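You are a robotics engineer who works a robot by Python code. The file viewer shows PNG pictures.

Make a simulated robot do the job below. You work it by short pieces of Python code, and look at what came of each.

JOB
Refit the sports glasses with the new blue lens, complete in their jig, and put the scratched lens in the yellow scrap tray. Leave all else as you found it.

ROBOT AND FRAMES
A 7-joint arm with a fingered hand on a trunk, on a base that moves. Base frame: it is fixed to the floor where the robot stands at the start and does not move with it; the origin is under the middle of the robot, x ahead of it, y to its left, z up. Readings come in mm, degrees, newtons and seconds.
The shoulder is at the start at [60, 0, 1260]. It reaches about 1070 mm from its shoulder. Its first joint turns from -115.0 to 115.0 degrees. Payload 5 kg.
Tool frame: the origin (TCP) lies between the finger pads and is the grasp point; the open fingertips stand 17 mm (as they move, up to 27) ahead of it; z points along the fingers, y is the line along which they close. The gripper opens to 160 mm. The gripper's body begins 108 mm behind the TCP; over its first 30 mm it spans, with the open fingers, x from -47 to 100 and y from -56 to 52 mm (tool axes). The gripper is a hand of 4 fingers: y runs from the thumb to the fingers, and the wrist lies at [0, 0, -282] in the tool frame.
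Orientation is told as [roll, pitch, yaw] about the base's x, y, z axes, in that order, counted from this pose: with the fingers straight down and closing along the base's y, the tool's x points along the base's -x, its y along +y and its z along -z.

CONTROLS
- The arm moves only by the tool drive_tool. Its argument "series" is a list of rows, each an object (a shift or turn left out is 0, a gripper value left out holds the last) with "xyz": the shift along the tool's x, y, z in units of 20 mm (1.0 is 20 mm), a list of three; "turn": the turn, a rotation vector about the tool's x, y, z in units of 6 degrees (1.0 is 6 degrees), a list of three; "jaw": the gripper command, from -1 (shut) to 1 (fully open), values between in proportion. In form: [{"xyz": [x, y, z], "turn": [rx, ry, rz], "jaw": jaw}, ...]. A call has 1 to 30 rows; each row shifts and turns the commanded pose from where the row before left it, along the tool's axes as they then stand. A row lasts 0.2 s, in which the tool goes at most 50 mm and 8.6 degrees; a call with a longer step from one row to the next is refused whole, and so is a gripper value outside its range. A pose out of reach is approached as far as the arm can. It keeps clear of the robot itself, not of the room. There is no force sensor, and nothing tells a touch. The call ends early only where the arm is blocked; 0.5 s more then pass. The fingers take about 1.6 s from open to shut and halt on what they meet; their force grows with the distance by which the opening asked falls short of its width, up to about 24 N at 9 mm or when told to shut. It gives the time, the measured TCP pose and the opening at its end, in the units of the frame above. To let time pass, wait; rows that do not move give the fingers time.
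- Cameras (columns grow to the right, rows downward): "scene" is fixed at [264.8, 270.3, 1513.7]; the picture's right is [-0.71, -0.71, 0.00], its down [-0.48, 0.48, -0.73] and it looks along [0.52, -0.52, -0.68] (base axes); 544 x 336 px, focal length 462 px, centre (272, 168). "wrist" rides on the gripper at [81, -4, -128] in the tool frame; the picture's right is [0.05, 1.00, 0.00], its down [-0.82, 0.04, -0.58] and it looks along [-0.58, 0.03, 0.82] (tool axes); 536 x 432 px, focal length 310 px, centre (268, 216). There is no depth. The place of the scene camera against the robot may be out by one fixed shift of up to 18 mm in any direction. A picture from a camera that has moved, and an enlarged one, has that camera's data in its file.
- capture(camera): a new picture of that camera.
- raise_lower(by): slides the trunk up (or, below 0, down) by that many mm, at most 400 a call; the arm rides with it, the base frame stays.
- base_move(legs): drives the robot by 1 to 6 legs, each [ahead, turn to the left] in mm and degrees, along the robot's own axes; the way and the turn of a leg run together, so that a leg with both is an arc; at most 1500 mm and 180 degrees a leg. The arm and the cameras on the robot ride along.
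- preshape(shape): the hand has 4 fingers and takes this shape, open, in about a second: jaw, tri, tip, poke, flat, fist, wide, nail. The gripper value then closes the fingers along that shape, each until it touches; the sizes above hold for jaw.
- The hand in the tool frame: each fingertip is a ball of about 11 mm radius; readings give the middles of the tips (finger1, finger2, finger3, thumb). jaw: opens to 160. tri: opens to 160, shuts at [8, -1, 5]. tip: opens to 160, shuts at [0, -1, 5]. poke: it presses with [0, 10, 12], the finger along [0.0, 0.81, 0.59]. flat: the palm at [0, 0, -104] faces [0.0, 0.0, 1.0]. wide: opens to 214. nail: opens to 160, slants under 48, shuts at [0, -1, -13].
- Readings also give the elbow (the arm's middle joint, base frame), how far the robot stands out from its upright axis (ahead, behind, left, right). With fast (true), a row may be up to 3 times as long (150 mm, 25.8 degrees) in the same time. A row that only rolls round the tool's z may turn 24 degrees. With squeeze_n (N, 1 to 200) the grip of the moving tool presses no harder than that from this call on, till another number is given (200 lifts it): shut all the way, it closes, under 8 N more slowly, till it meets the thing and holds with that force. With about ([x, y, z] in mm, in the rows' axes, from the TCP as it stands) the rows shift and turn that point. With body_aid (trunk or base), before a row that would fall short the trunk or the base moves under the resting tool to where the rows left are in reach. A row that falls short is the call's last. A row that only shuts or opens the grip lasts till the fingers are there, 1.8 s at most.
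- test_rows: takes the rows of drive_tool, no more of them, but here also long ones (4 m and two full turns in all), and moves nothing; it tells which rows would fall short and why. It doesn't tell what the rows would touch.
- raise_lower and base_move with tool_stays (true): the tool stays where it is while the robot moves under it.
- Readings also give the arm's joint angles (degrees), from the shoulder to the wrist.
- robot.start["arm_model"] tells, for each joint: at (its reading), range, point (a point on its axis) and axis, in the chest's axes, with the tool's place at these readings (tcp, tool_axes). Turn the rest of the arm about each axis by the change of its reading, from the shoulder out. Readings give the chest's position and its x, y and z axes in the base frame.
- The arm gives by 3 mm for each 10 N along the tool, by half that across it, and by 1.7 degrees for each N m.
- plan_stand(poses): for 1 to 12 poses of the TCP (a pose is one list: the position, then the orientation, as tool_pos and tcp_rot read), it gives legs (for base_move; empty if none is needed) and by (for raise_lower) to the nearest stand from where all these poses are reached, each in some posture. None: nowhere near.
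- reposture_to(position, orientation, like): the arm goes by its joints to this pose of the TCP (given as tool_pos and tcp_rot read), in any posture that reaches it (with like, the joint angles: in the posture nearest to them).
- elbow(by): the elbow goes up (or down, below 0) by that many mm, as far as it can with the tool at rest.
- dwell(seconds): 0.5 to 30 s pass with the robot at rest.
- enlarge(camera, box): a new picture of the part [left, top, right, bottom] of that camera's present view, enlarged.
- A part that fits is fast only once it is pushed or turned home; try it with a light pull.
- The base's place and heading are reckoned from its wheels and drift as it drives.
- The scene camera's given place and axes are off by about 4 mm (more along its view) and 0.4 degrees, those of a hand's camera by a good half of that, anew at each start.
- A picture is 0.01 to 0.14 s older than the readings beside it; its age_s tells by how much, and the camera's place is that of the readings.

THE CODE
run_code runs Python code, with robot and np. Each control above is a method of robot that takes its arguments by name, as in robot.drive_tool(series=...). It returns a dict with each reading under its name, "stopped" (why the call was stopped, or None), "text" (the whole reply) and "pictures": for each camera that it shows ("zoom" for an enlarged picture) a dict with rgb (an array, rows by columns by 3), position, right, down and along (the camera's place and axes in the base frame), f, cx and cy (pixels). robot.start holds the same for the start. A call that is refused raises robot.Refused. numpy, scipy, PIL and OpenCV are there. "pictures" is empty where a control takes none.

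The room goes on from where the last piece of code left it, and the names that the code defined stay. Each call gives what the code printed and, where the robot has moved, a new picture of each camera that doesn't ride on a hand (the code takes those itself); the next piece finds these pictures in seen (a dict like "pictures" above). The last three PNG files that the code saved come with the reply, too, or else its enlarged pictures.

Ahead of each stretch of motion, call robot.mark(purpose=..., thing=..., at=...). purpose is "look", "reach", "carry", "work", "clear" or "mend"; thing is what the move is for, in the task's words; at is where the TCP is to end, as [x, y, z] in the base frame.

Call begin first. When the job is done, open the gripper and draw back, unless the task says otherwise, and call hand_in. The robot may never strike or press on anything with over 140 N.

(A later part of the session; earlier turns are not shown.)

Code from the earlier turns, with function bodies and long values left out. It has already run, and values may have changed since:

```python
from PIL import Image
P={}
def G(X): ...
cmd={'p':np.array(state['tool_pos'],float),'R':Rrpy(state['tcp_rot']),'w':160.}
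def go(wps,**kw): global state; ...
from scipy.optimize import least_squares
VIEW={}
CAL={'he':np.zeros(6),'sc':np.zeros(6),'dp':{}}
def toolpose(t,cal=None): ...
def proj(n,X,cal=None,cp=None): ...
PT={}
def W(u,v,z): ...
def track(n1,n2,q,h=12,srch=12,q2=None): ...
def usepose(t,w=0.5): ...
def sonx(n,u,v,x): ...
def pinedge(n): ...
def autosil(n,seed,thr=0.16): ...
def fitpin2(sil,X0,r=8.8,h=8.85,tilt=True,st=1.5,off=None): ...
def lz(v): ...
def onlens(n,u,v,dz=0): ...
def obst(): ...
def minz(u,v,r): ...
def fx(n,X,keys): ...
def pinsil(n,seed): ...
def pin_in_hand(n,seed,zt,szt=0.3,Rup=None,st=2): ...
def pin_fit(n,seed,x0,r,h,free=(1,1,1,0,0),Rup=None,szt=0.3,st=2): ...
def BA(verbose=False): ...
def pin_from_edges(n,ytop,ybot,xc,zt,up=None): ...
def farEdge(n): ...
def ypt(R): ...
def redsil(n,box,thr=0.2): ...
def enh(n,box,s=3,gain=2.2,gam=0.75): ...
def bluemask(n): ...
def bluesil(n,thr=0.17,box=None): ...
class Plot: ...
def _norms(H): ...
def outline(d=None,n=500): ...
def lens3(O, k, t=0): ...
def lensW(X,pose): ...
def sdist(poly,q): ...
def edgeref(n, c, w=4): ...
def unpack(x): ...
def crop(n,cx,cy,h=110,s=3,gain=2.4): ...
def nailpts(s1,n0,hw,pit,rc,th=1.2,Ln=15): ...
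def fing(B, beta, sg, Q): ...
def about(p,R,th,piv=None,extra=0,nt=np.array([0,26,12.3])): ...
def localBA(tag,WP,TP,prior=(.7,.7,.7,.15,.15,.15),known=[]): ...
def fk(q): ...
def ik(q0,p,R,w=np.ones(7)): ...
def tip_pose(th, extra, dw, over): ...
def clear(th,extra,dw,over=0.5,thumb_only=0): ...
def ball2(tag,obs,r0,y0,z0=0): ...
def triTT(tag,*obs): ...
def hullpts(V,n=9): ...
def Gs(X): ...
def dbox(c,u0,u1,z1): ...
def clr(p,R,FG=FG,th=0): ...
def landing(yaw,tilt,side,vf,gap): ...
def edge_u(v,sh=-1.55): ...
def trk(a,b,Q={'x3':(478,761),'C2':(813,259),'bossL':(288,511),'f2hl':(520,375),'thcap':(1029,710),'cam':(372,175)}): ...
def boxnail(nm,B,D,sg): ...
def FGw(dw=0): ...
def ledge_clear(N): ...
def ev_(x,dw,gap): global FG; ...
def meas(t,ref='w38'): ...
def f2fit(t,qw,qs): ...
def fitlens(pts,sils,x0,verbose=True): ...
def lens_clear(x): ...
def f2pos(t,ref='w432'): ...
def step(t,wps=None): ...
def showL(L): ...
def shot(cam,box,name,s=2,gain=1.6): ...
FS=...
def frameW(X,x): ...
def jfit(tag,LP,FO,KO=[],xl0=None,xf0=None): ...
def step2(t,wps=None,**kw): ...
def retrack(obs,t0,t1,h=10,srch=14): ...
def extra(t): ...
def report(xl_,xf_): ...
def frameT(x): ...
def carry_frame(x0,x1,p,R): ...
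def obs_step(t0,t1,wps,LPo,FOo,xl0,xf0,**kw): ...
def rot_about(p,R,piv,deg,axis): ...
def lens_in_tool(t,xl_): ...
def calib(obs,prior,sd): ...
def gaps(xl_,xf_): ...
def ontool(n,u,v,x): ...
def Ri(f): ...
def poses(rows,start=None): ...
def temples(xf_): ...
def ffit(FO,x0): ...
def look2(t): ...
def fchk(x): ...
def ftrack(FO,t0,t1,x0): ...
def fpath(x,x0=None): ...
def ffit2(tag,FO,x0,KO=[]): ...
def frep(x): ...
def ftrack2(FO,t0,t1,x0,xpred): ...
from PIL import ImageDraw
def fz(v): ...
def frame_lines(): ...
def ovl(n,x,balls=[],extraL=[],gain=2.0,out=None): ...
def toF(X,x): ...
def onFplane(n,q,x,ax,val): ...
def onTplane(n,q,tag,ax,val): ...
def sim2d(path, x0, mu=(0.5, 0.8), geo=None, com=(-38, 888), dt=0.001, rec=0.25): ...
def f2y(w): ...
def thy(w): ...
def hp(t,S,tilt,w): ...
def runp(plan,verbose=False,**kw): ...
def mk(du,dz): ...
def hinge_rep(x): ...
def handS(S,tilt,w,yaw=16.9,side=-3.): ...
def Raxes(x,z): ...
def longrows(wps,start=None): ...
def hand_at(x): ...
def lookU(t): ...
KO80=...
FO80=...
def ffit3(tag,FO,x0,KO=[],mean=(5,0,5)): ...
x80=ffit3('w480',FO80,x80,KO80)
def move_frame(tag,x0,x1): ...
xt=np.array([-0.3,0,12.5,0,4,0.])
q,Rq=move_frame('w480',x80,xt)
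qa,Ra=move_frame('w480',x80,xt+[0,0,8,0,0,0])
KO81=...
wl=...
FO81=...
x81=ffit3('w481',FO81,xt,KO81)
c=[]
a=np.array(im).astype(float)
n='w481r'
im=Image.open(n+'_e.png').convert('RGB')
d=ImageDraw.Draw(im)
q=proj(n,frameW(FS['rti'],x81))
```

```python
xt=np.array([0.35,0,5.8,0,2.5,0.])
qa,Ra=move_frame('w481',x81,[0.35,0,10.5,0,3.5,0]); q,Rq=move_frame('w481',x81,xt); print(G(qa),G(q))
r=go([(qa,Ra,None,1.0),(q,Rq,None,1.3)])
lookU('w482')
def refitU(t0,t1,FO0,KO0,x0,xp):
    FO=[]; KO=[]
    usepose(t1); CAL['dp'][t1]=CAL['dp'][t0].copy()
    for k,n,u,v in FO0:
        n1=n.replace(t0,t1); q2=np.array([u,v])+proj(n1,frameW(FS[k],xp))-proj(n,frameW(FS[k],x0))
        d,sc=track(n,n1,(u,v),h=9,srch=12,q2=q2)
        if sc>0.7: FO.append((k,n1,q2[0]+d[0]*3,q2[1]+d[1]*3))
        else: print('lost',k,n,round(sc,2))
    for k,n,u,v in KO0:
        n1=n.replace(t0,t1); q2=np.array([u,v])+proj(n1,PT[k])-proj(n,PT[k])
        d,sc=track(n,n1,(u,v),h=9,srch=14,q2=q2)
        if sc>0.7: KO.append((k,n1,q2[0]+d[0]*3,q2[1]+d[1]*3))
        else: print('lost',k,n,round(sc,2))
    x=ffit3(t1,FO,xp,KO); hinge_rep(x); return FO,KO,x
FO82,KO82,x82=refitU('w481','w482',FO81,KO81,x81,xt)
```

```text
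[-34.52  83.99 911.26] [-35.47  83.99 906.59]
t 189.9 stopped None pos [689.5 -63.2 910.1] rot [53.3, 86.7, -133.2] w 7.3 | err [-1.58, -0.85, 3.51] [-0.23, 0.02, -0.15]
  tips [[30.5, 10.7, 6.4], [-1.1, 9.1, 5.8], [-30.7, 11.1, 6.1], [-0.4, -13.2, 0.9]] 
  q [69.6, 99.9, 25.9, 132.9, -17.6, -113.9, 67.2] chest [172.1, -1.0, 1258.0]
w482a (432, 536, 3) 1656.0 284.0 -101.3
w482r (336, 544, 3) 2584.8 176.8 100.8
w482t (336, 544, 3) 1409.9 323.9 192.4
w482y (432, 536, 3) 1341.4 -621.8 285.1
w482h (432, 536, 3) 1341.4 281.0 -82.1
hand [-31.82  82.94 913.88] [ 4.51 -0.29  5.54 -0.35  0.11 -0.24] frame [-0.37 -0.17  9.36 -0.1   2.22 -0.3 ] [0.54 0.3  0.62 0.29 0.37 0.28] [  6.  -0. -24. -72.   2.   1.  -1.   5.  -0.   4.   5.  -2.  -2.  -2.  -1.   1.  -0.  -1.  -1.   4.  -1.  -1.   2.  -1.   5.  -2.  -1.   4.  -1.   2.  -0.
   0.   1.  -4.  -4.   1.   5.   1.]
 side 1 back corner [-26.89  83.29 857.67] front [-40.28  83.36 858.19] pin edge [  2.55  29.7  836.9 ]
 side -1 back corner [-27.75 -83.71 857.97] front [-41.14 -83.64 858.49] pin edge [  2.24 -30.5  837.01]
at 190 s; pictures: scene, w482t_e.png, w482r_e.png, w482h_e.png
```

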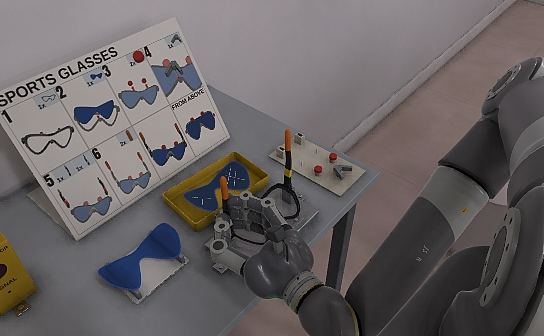

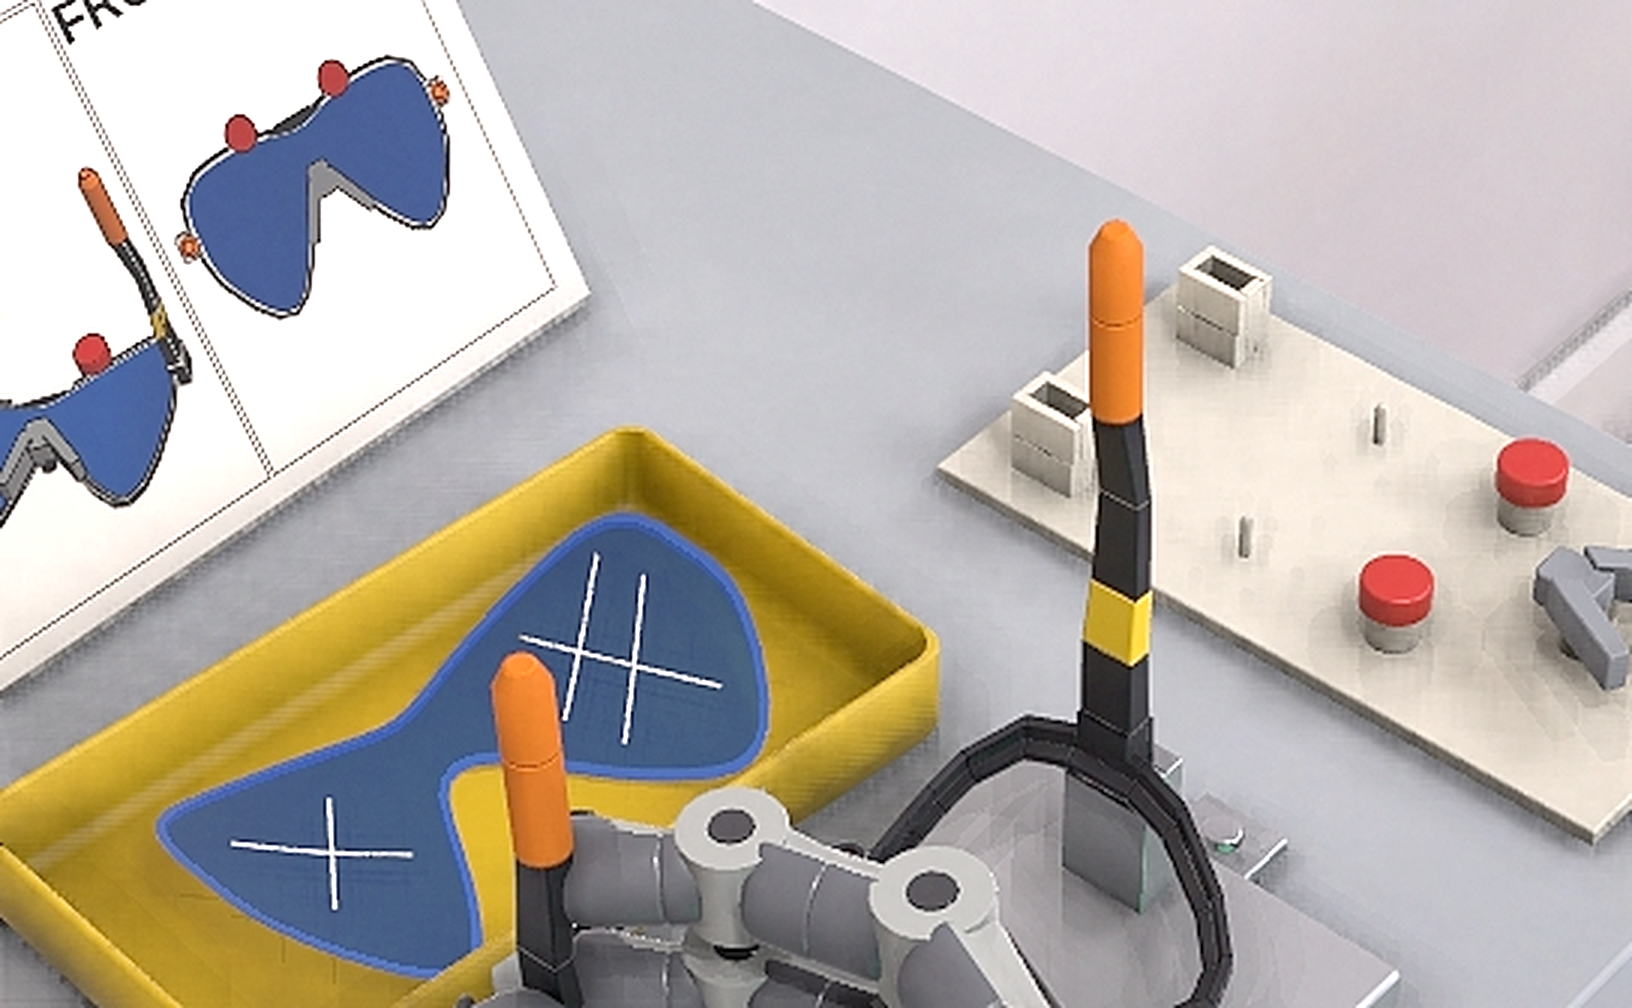

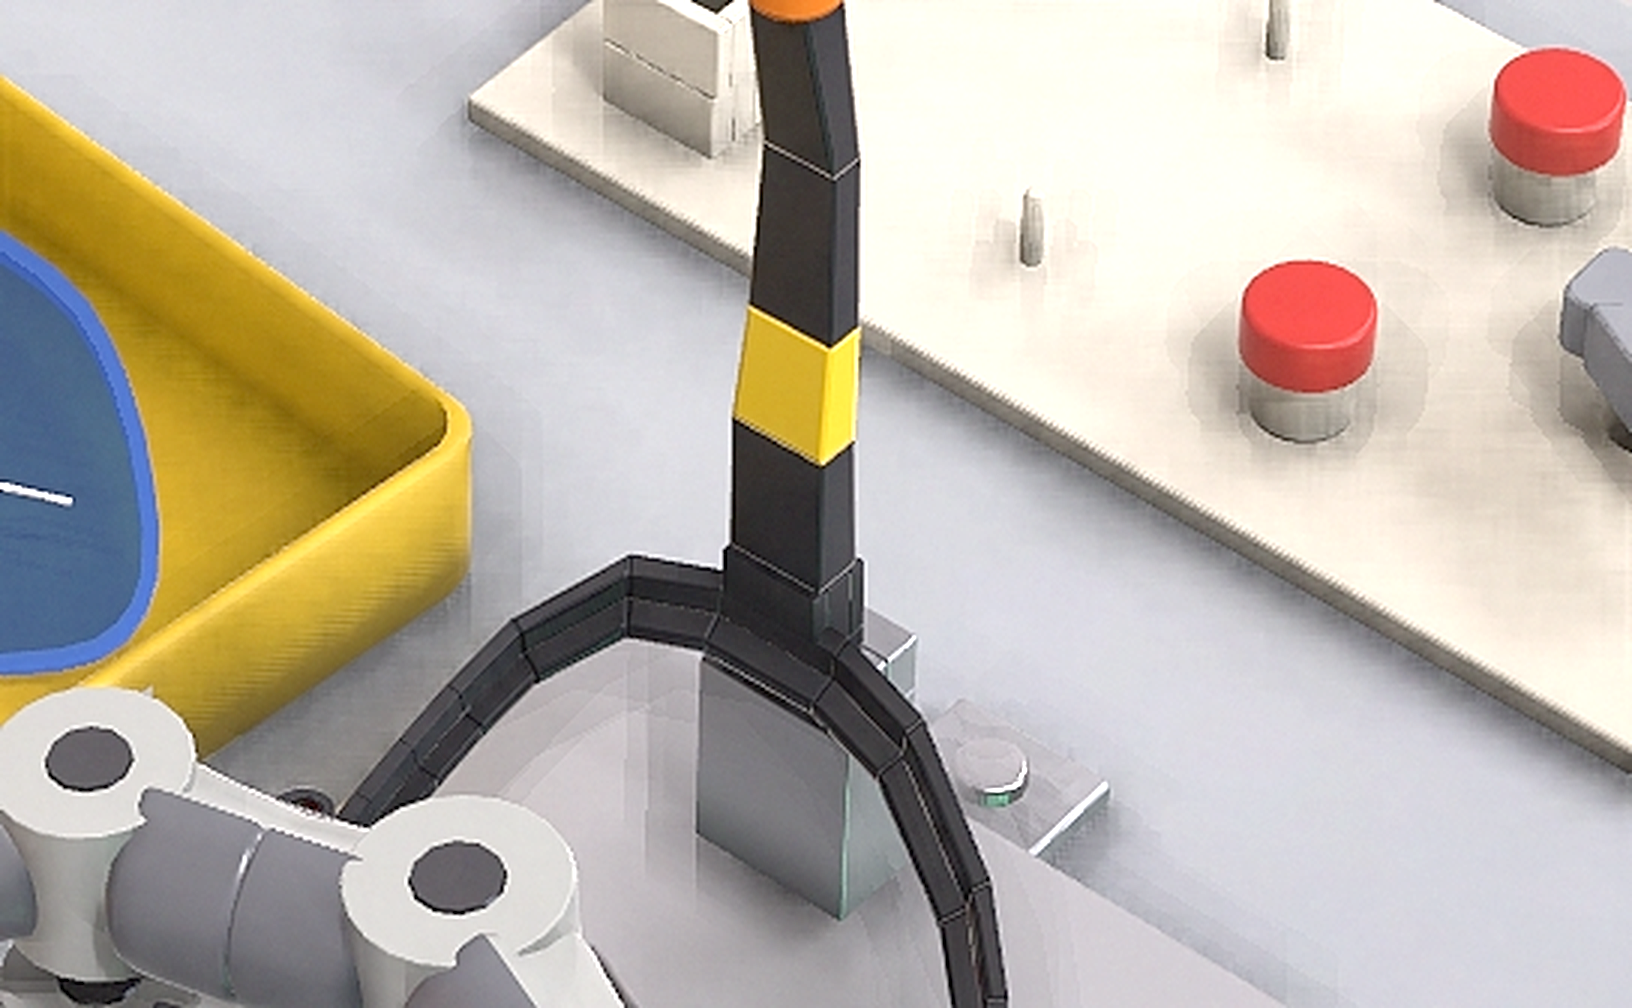

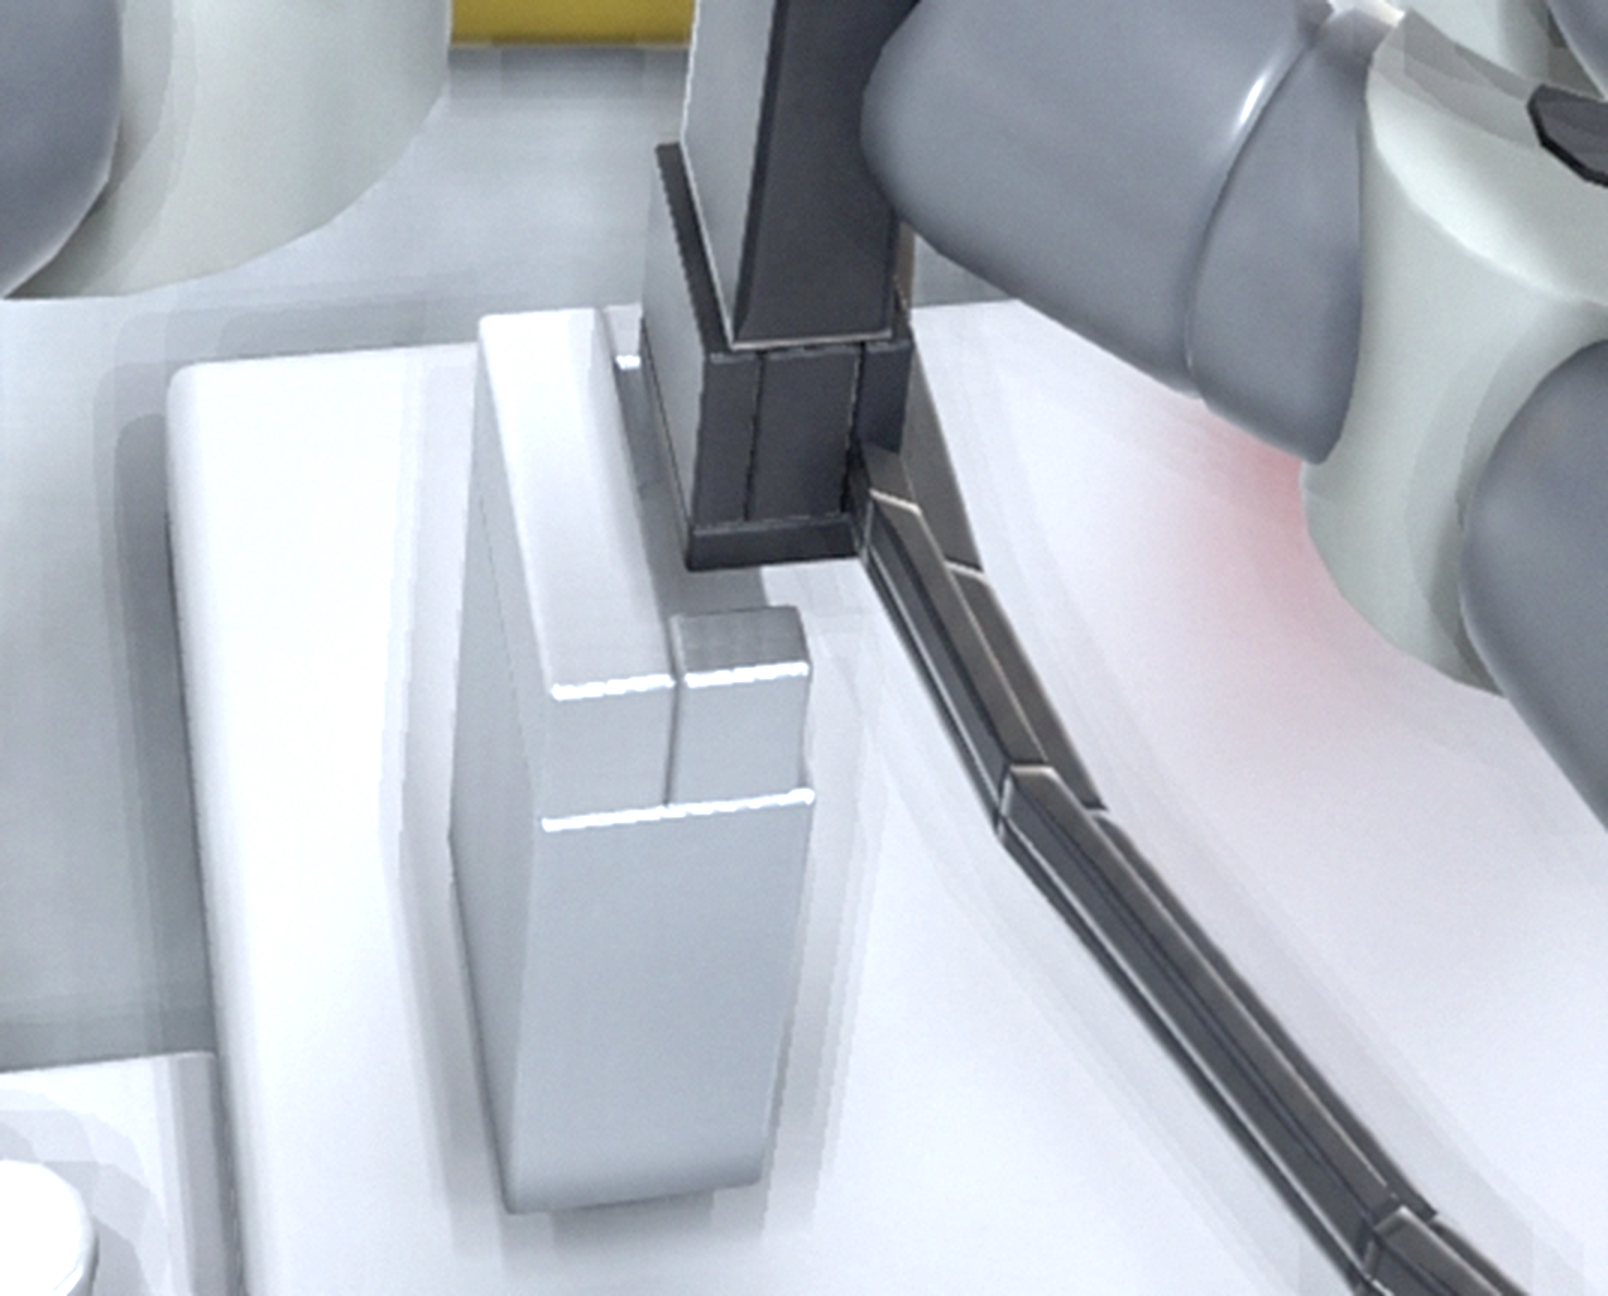

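```python
def ffit4(tag,FO,x0,KO,extra=None,mean=(4.6,0,4.8)):
    usepose(tag)
    def f(x):
        cal={'he':CAL['he'],'sc':CAL['sc'],'dp':dict(CAL['dp'],**{tag:x[:6]})}
        r=[(proj(n,frameW(FS[k],x[6:12]),cal)-(u,v))/(3 if k[0]!='t' else 6) for k,n,u,v in FO]
        r+=[(proj(n,PT[k],cal)-(u,v))/3 for k,n,u,v in KO]
        if extra: r.append(extra(x[6:12]))
        r.append((x[:6]-np.r_[mean,0,0,0])/np.array([2,2,2,.3,.3,.3])); return np.concatenate(r)
    s=least_squares(f,np.r_[mean,0,0,0,x0],loss='soft_l1',f_scale=1.5); CAL['dp'][tag]=s.x[:6]
    print('hand',G(toolpose(tag)[0]),s.x[:6],'frame',s.x[6:],np.round(s.fun[:-6]*3,0)); return s.x[6:]
FO82b=[o for o in FO82 if o[0]!='hti']+[('hti','w482h',912,341)]
x82=ffit4('w482',FO82b,x82,KO82); hinge_rep(x82)
x82c=ffit4('w482',FO82b,x82,KO82,extra=lambda x:[(G(frameW([-26.9,83.5,848.7],x))[2]-856.7)/0.1]); hinge_rep(x82c)
shot('wrist',(238,250,278,285),'w482k',3,gain=2.2); VIEW['w482k']='w482'
Image.open('w482k_e.png').copy().save('w482k_e.png')
```

```text
hand [-32.02  82.93 914.03] [ 4.31 -0.33  5.69 -0.29  0.03 -0.16] frame [-0.14 -0.23  9.18 -0.23  2.36 -0.53] [ 2. -5. -0. -3. -3.  2. -1.  3.  5. -2. -1. -2. -2.  2. -0. -1. -1.  4. -0. -1.  3. -1.  3. -2. -2.  5.  0.  7. -1.  1. -0.  0.  0. -4. -4.  1.  5.  1.]
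 side 1 back corner [-26.33  83.21 857.29] front [-39.72  83.33 857.84] pin edge [  2.84  29.45 836.57]
 side -1 back corner [-27.86 -83.78 857.98] front [-41.25 -83.66 858.53] pin edge [  2.29 -30.74 836.82]
hand [-31.85  82.89 913.81] [ 4.49 -0.35  5.47 -0.31  0.02 -0.2 ] frame [ 0.18 -0.41  8.81 -0.37  2.29 -0.67] [ 2. -5.  0. -4. -2.  3. -2.  3.  5. -2. -1. -2. -2.  2. -1. -1. -1.  4. -0. -1.  3. -1.  2. -1. -3.  5. -0.  8. -1.  1. -0.  0.  0. -4. -4.  1.  5.  1.  0.]
 side 1 back corner [-25.8   83.   856.71] front [-39.19  83.16 857.24] pin edge [  3.26  29.12 836.16]
 side -1 back corner [-27.74 -83.98 857.82] front [-41.13 -83.82 858.36] pin edge [  2.56 -31.07 836.56]
w482k (432, 536, 3) 3832.5 391.4 -419.7
at 190 s; pictures: w482k.png, w482k_e.png
```

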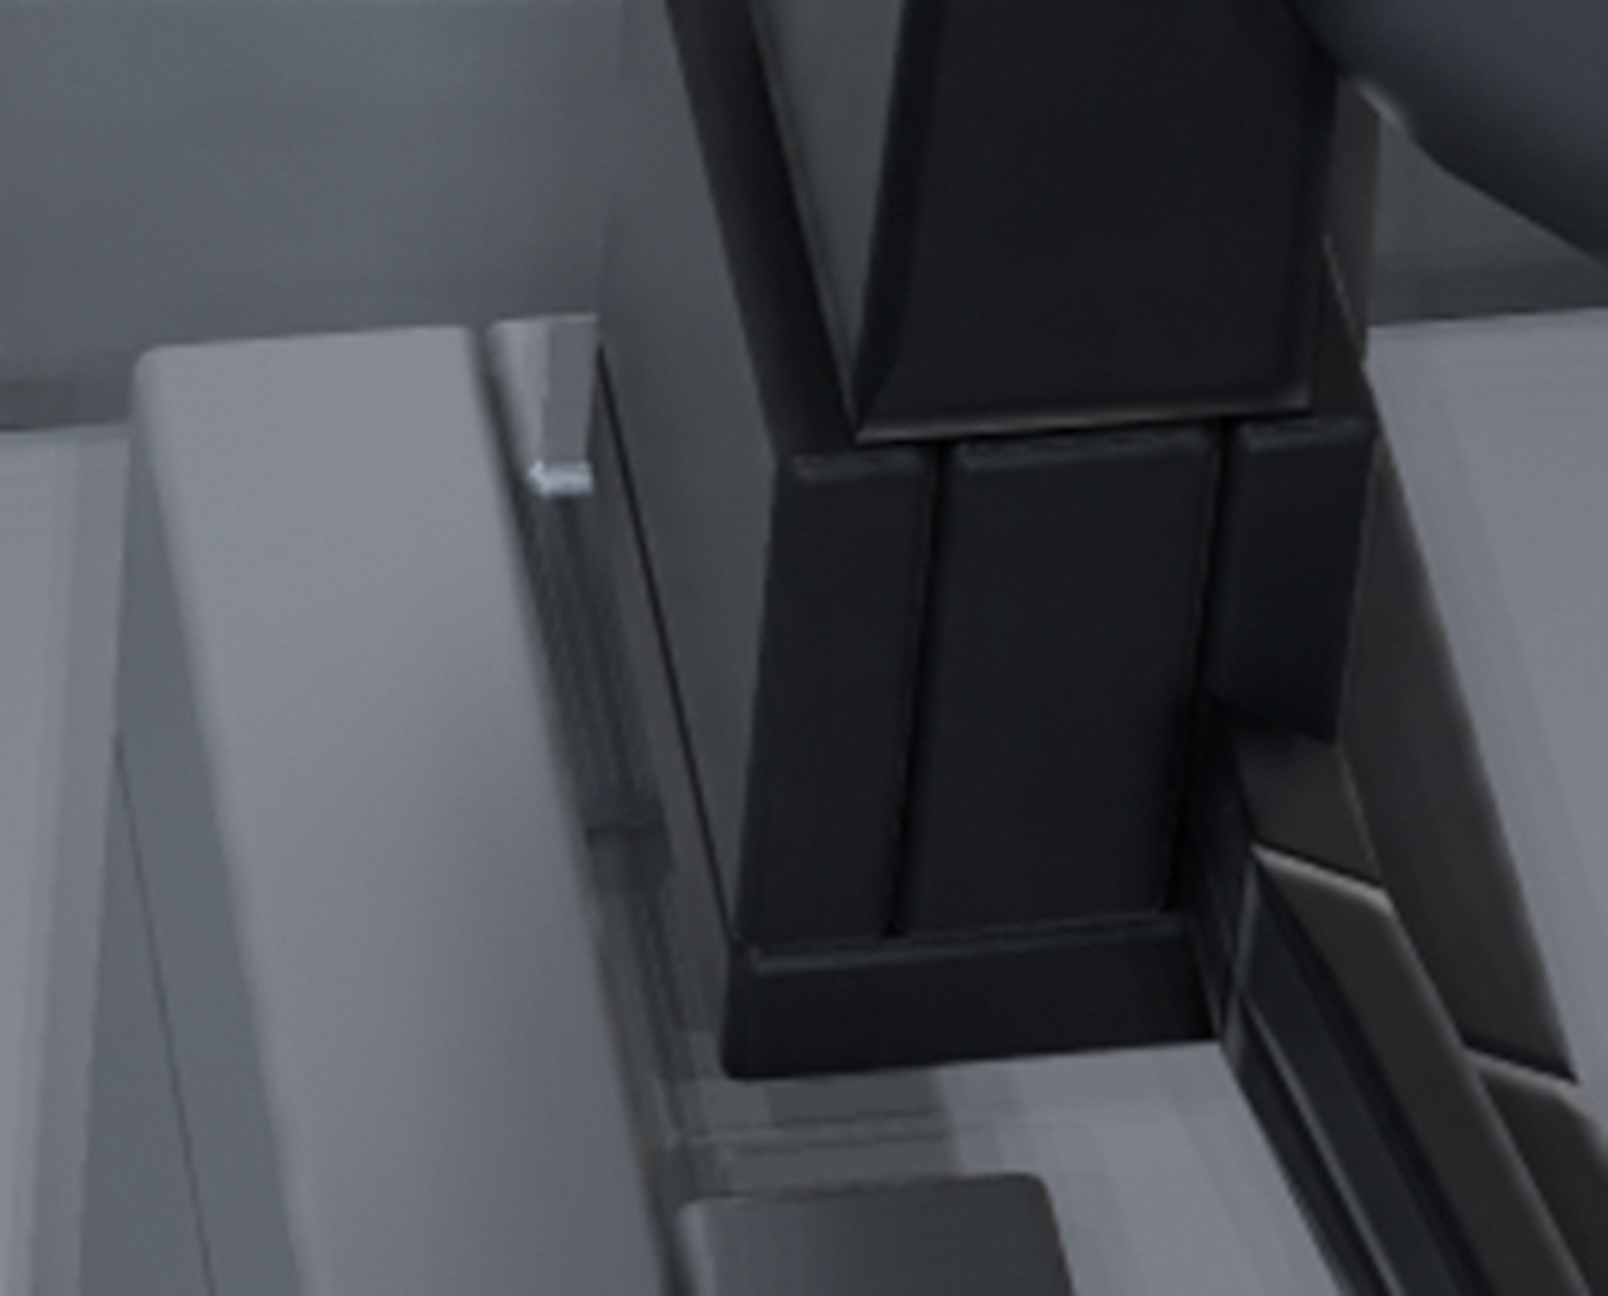

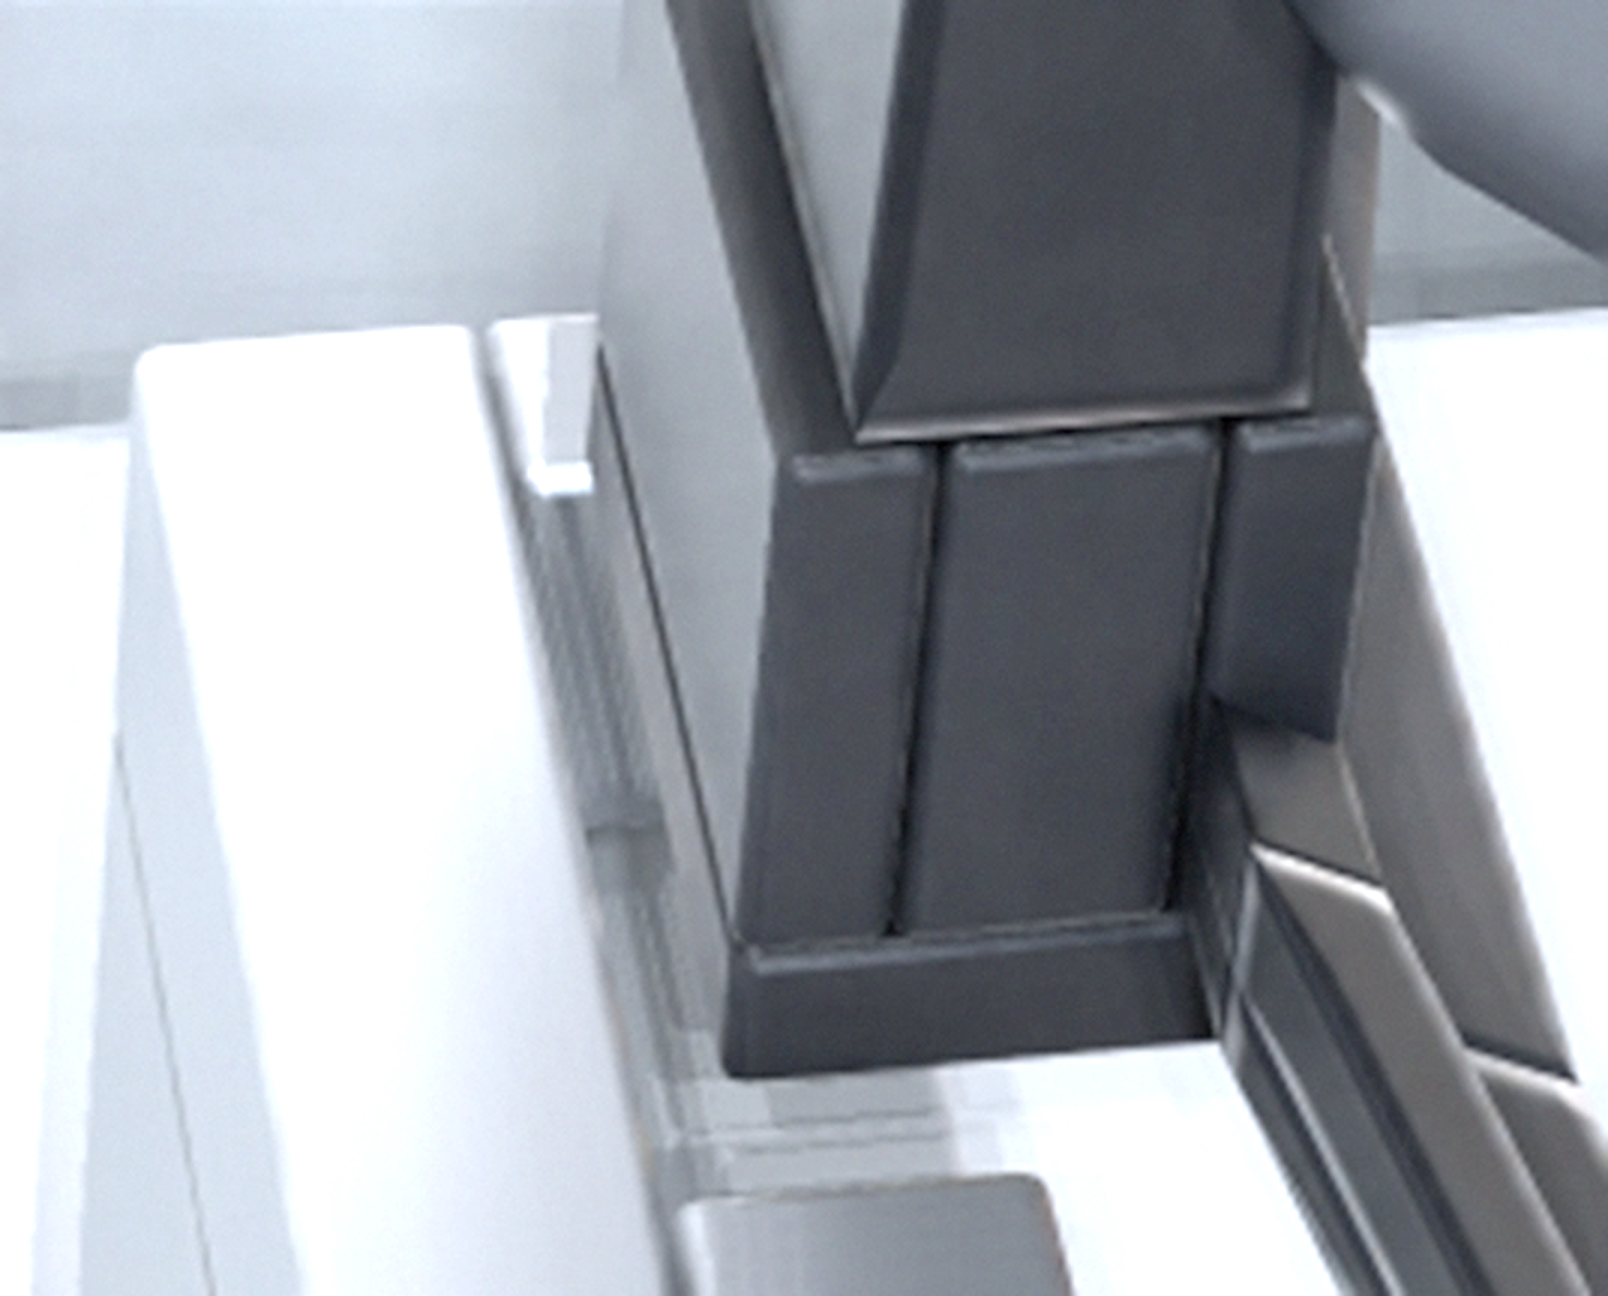

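```python
dl=np.array([0,0,4.3])
qa,Ra=move_frame('w482',x82c,[0.2,-0.2,10.0,0,2.3,0.03]); q,Rq=move_frame('w482',x82c,[0.25,-0.2,6.0,0,2.0,0.03]); qa=qa+dl; q=q+dl; print(G(cmd['p']),G(qa),G(q))
r=go([(cmd['p']+[0,0,5],None,None,2.5),(qa,Ra,None,1.0),(q,Rq,None,1.0)])
lookU('w483')
FO83,KO83,x83=refitU('w482','w483',FO82b,KO82,x82c,np.array([0.25,-0.2,6.0,0,2.0,0.03]))
```

```text
[-35.47  83.99 906.59] [-36.46  83.83 912.64] [-36.7   83.83 908.63]
t 192.0 stopped None pos [688.7 -64.  908.6] rot [47.9, 86.9, -137.9] w 7.3 | err [-1.16, -1.39, -0.03] [-0.28, 0.35, -0.15]
  tips [[30.5, 10.7, 6.4], [-1.1, 9.1, 5.8], [-30.1, 11.4, 4.3], [-0.4, -13.2, 0.9]] 
  q [69.6, 99.2, 25.4, 133.0, -18.5, -113.1, 67.8] chest [172.3, -1.0, 1258.0]
w483a (432, 536, 3) 1656.0 284.0 -101.3
w483r (336, 544, 3) 2584.8 176.8 100.8
w483t (336, 544, 3) 1409.9 323.9 192.4
w483y (432, 536, 3) 1341.4 -621.8 285.1
w483h (432, 536, 3) 1341.4 281.0 -82.1
hand [-32.84  82.69 913.56] [ 4.52 -0.1   4.94 -0.31  0.1  -0.08] frame [-0.69  0.08  7.7   0.32  3.05  0.07] [0.53 0.29 0.58 0.25 0.38 0.24] [ 3. -5. -2. -3. -2.  3. -2.  3.  6. -1. -1. -3. -1.  2. -0. -1. -1.  5. -0. -1.  3. -1.  3. -2. -2.  5.  1.  6. -1.  1. -1. -0.  1. -6. -3.  2.  6.  1.]
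 side 1 back corner [-27.76  83.6  856.55] front [-41.14  83.58 857.26] pin edge [  1.71  30.35 834.96]
 side -1 back corner [-27.57 -83.4  855.62] front [-40.95 -83.42 856.33] pin edge [  1.78 -29.85 834.62]
at 192 s; pictures: scene, w483t_e.png, w483r_e.png, w483h_e.png
```

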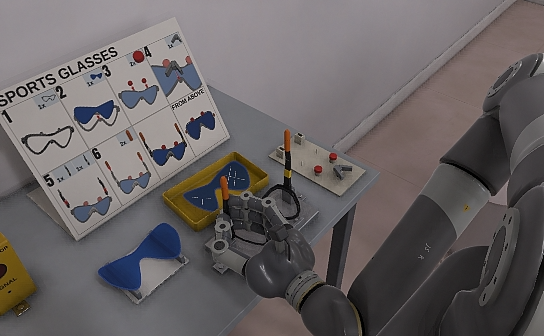

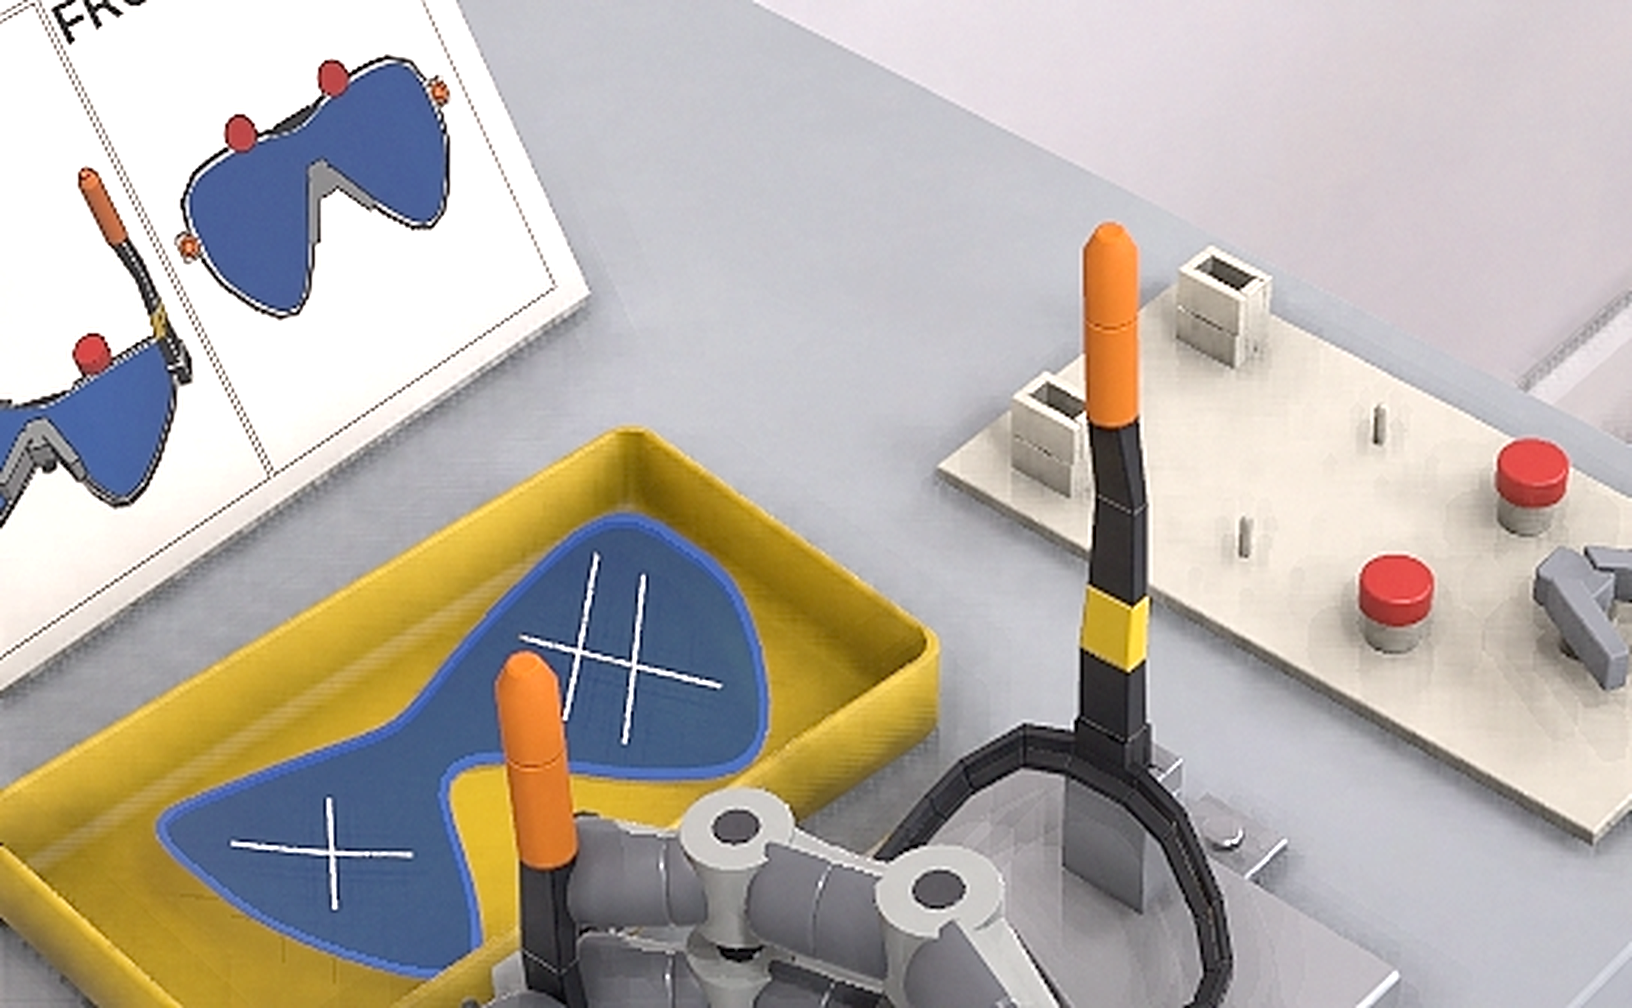

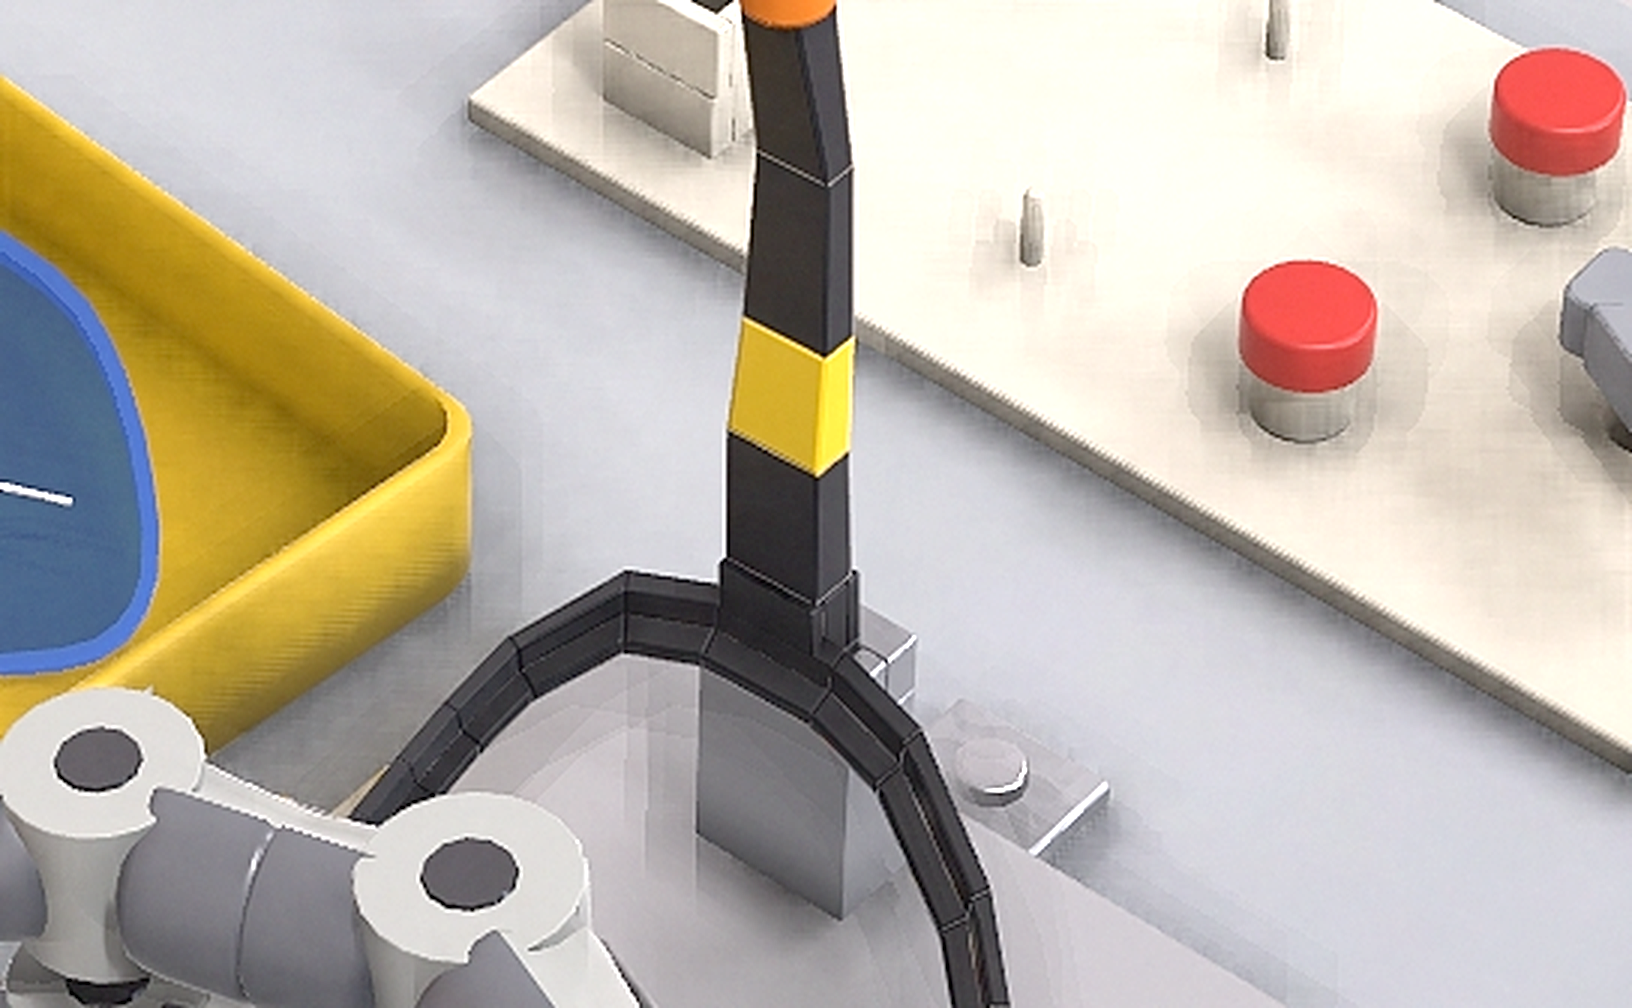

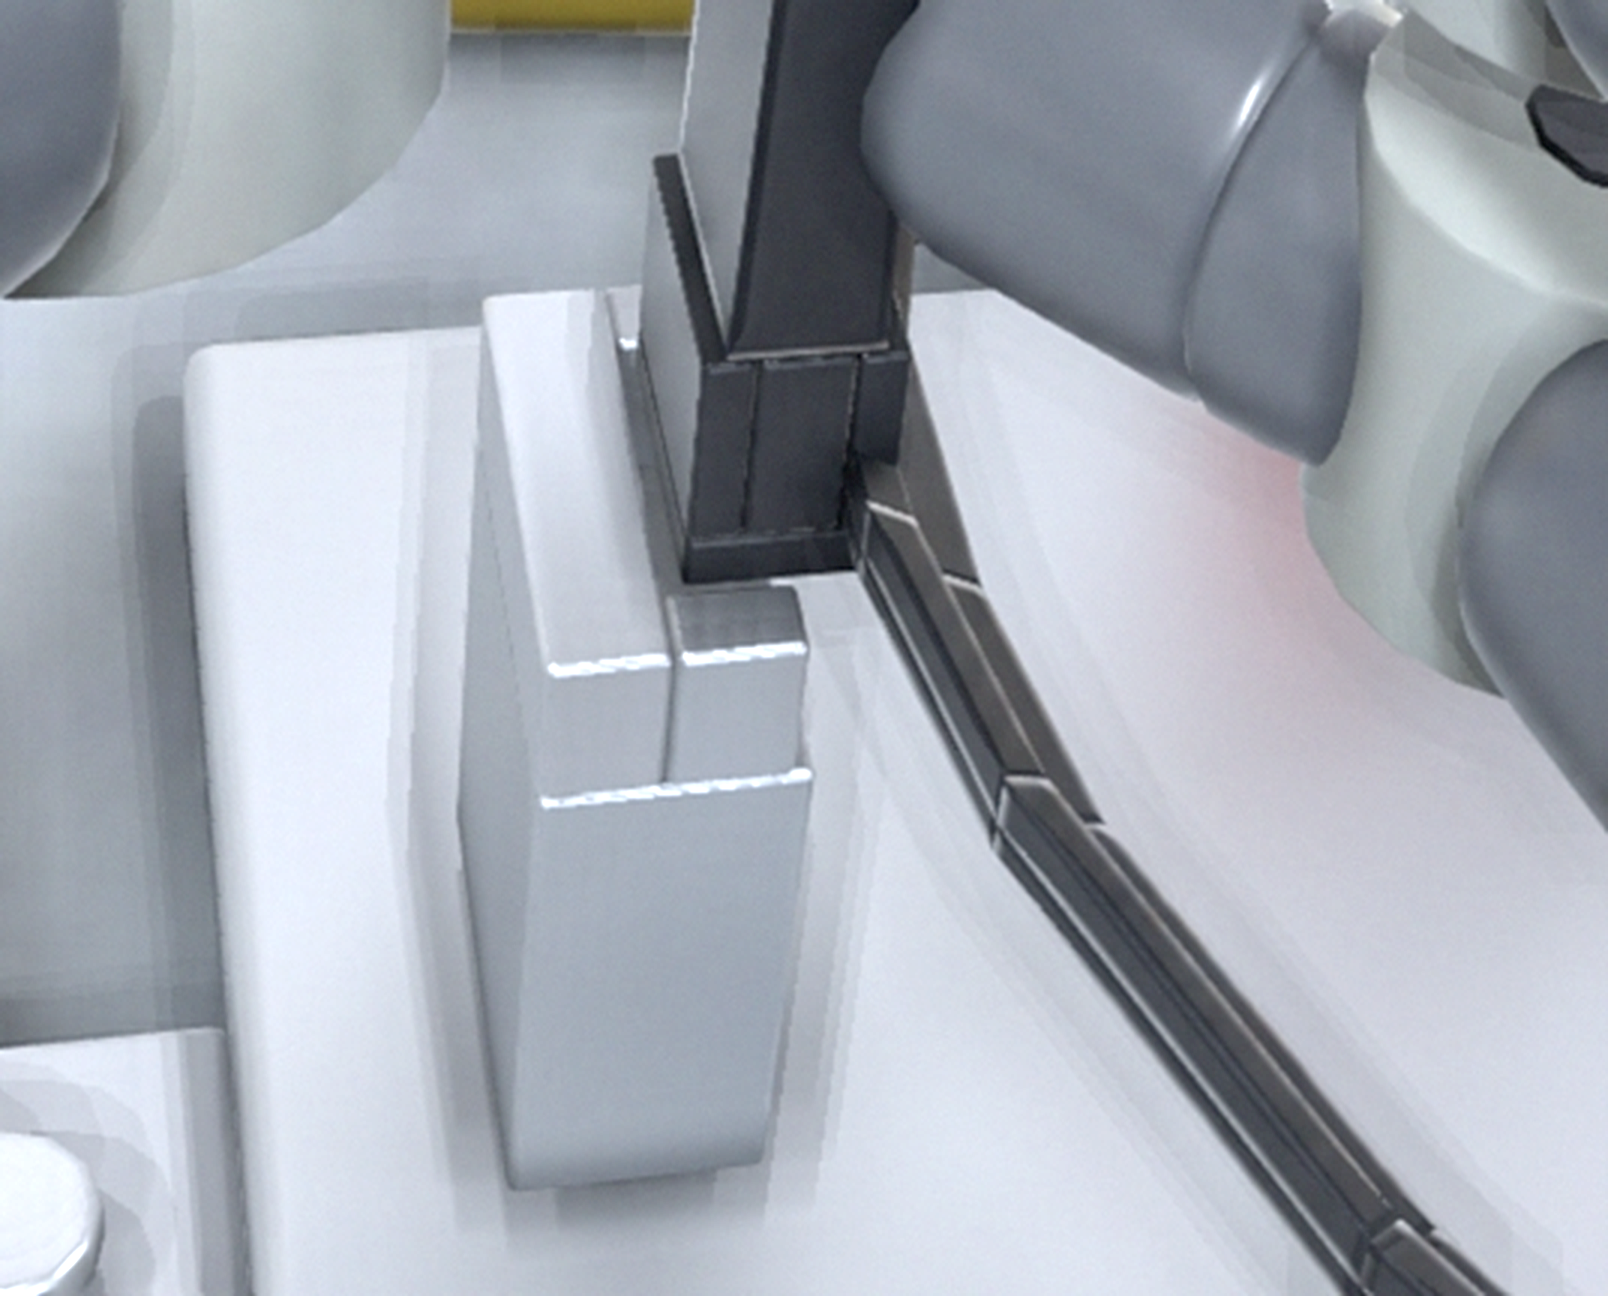

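```python
qa,Ra=move_frame('w483',x83,[0.0,0.0,7.6,0.2,2.8,0.07]); q,Rq=move_frame('w483',x83,[0.0,0.0,3.6,0.1,1.3,0.07]); print(G(cmd['p']),G(qa),G(q))
r=go([(qa,Ra,None,1.0),(q,Rq,None,1.0)])
lookU('w484')
FO84,KO84,x84=refitU('w483','w484',FO83,KO83,x83,np.array([0.0,0.0,3.6,0.1,1.3,0.07]))
```

```text
[-36.7   83.83 908.63] [-36.25  83.86 908.37] [-37.7   83.96 904.22]
t 193.5 stopped None pos [688.1 -63.5 902.8] rot [86.5, 88.1, -99.2] w 7.1 | err [-0.75, -0.93, -1.42] [-0.01, 0.11, -0.02]
  tips [[30.5, 10.7, 6.4], [-1.1, 9.1, 5.8], [-30.1, 11.4, 4.3], [-0.4, -13.2, 0.9]] 
  q [69.2, 101.1, 24.4, 130.5, -20.3, -114.7, 69.9] chest [173.7, -1.1, 1260.4]
w484a (432, 536, 3) 1656.0 284.0 -101.3
w484r (336, 544, 3) 2584.8 176.8 100.8
w484t (336, 544, 3) 1409.9 323.9 192.4
w484y (432, 536, 3) 1341.4 -621.8 285.1
w484h (432, 536, 3) 1341.4 281.0 -82.1
lost hfo w483h 0.68
lost FWfi w483h 0.61
lost BWfo w483h 0.67
hand [-33.96  83.19 908.66] [ 4.17  0.03  5.15 -0.    0.1  -0.02] frame [ 0.36  0.65  1.84  0.41  1.14 -0.14] [0.64 0.35 0.65 0.26 0.39 0.28] [  1.  -6.  -1.   1.  -2.   4.   4.  -1.  -0.  -3.  -1.   2.   0.  -2.  -1.   5.  -1.  -2.   4.  -1.   3.  -2.  -1.   5.  -1.   4.  -2.   2.  47. -11.  -4.
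   3.]
 side 1 back corner [-26.36  84.15 851.02] front [-39.76  84.18 851.29] pin edge [  3.61  30.82 830.34]
 side -1 back corner [-26.78 -82.85 849.82] front [-40.18 -82.82 850.08] pin edge [  3.46 -29.38 829.9 ]
at 194 s; pictures: scene, w484t_e.png, w484r_e.png, w484h_e.png
```

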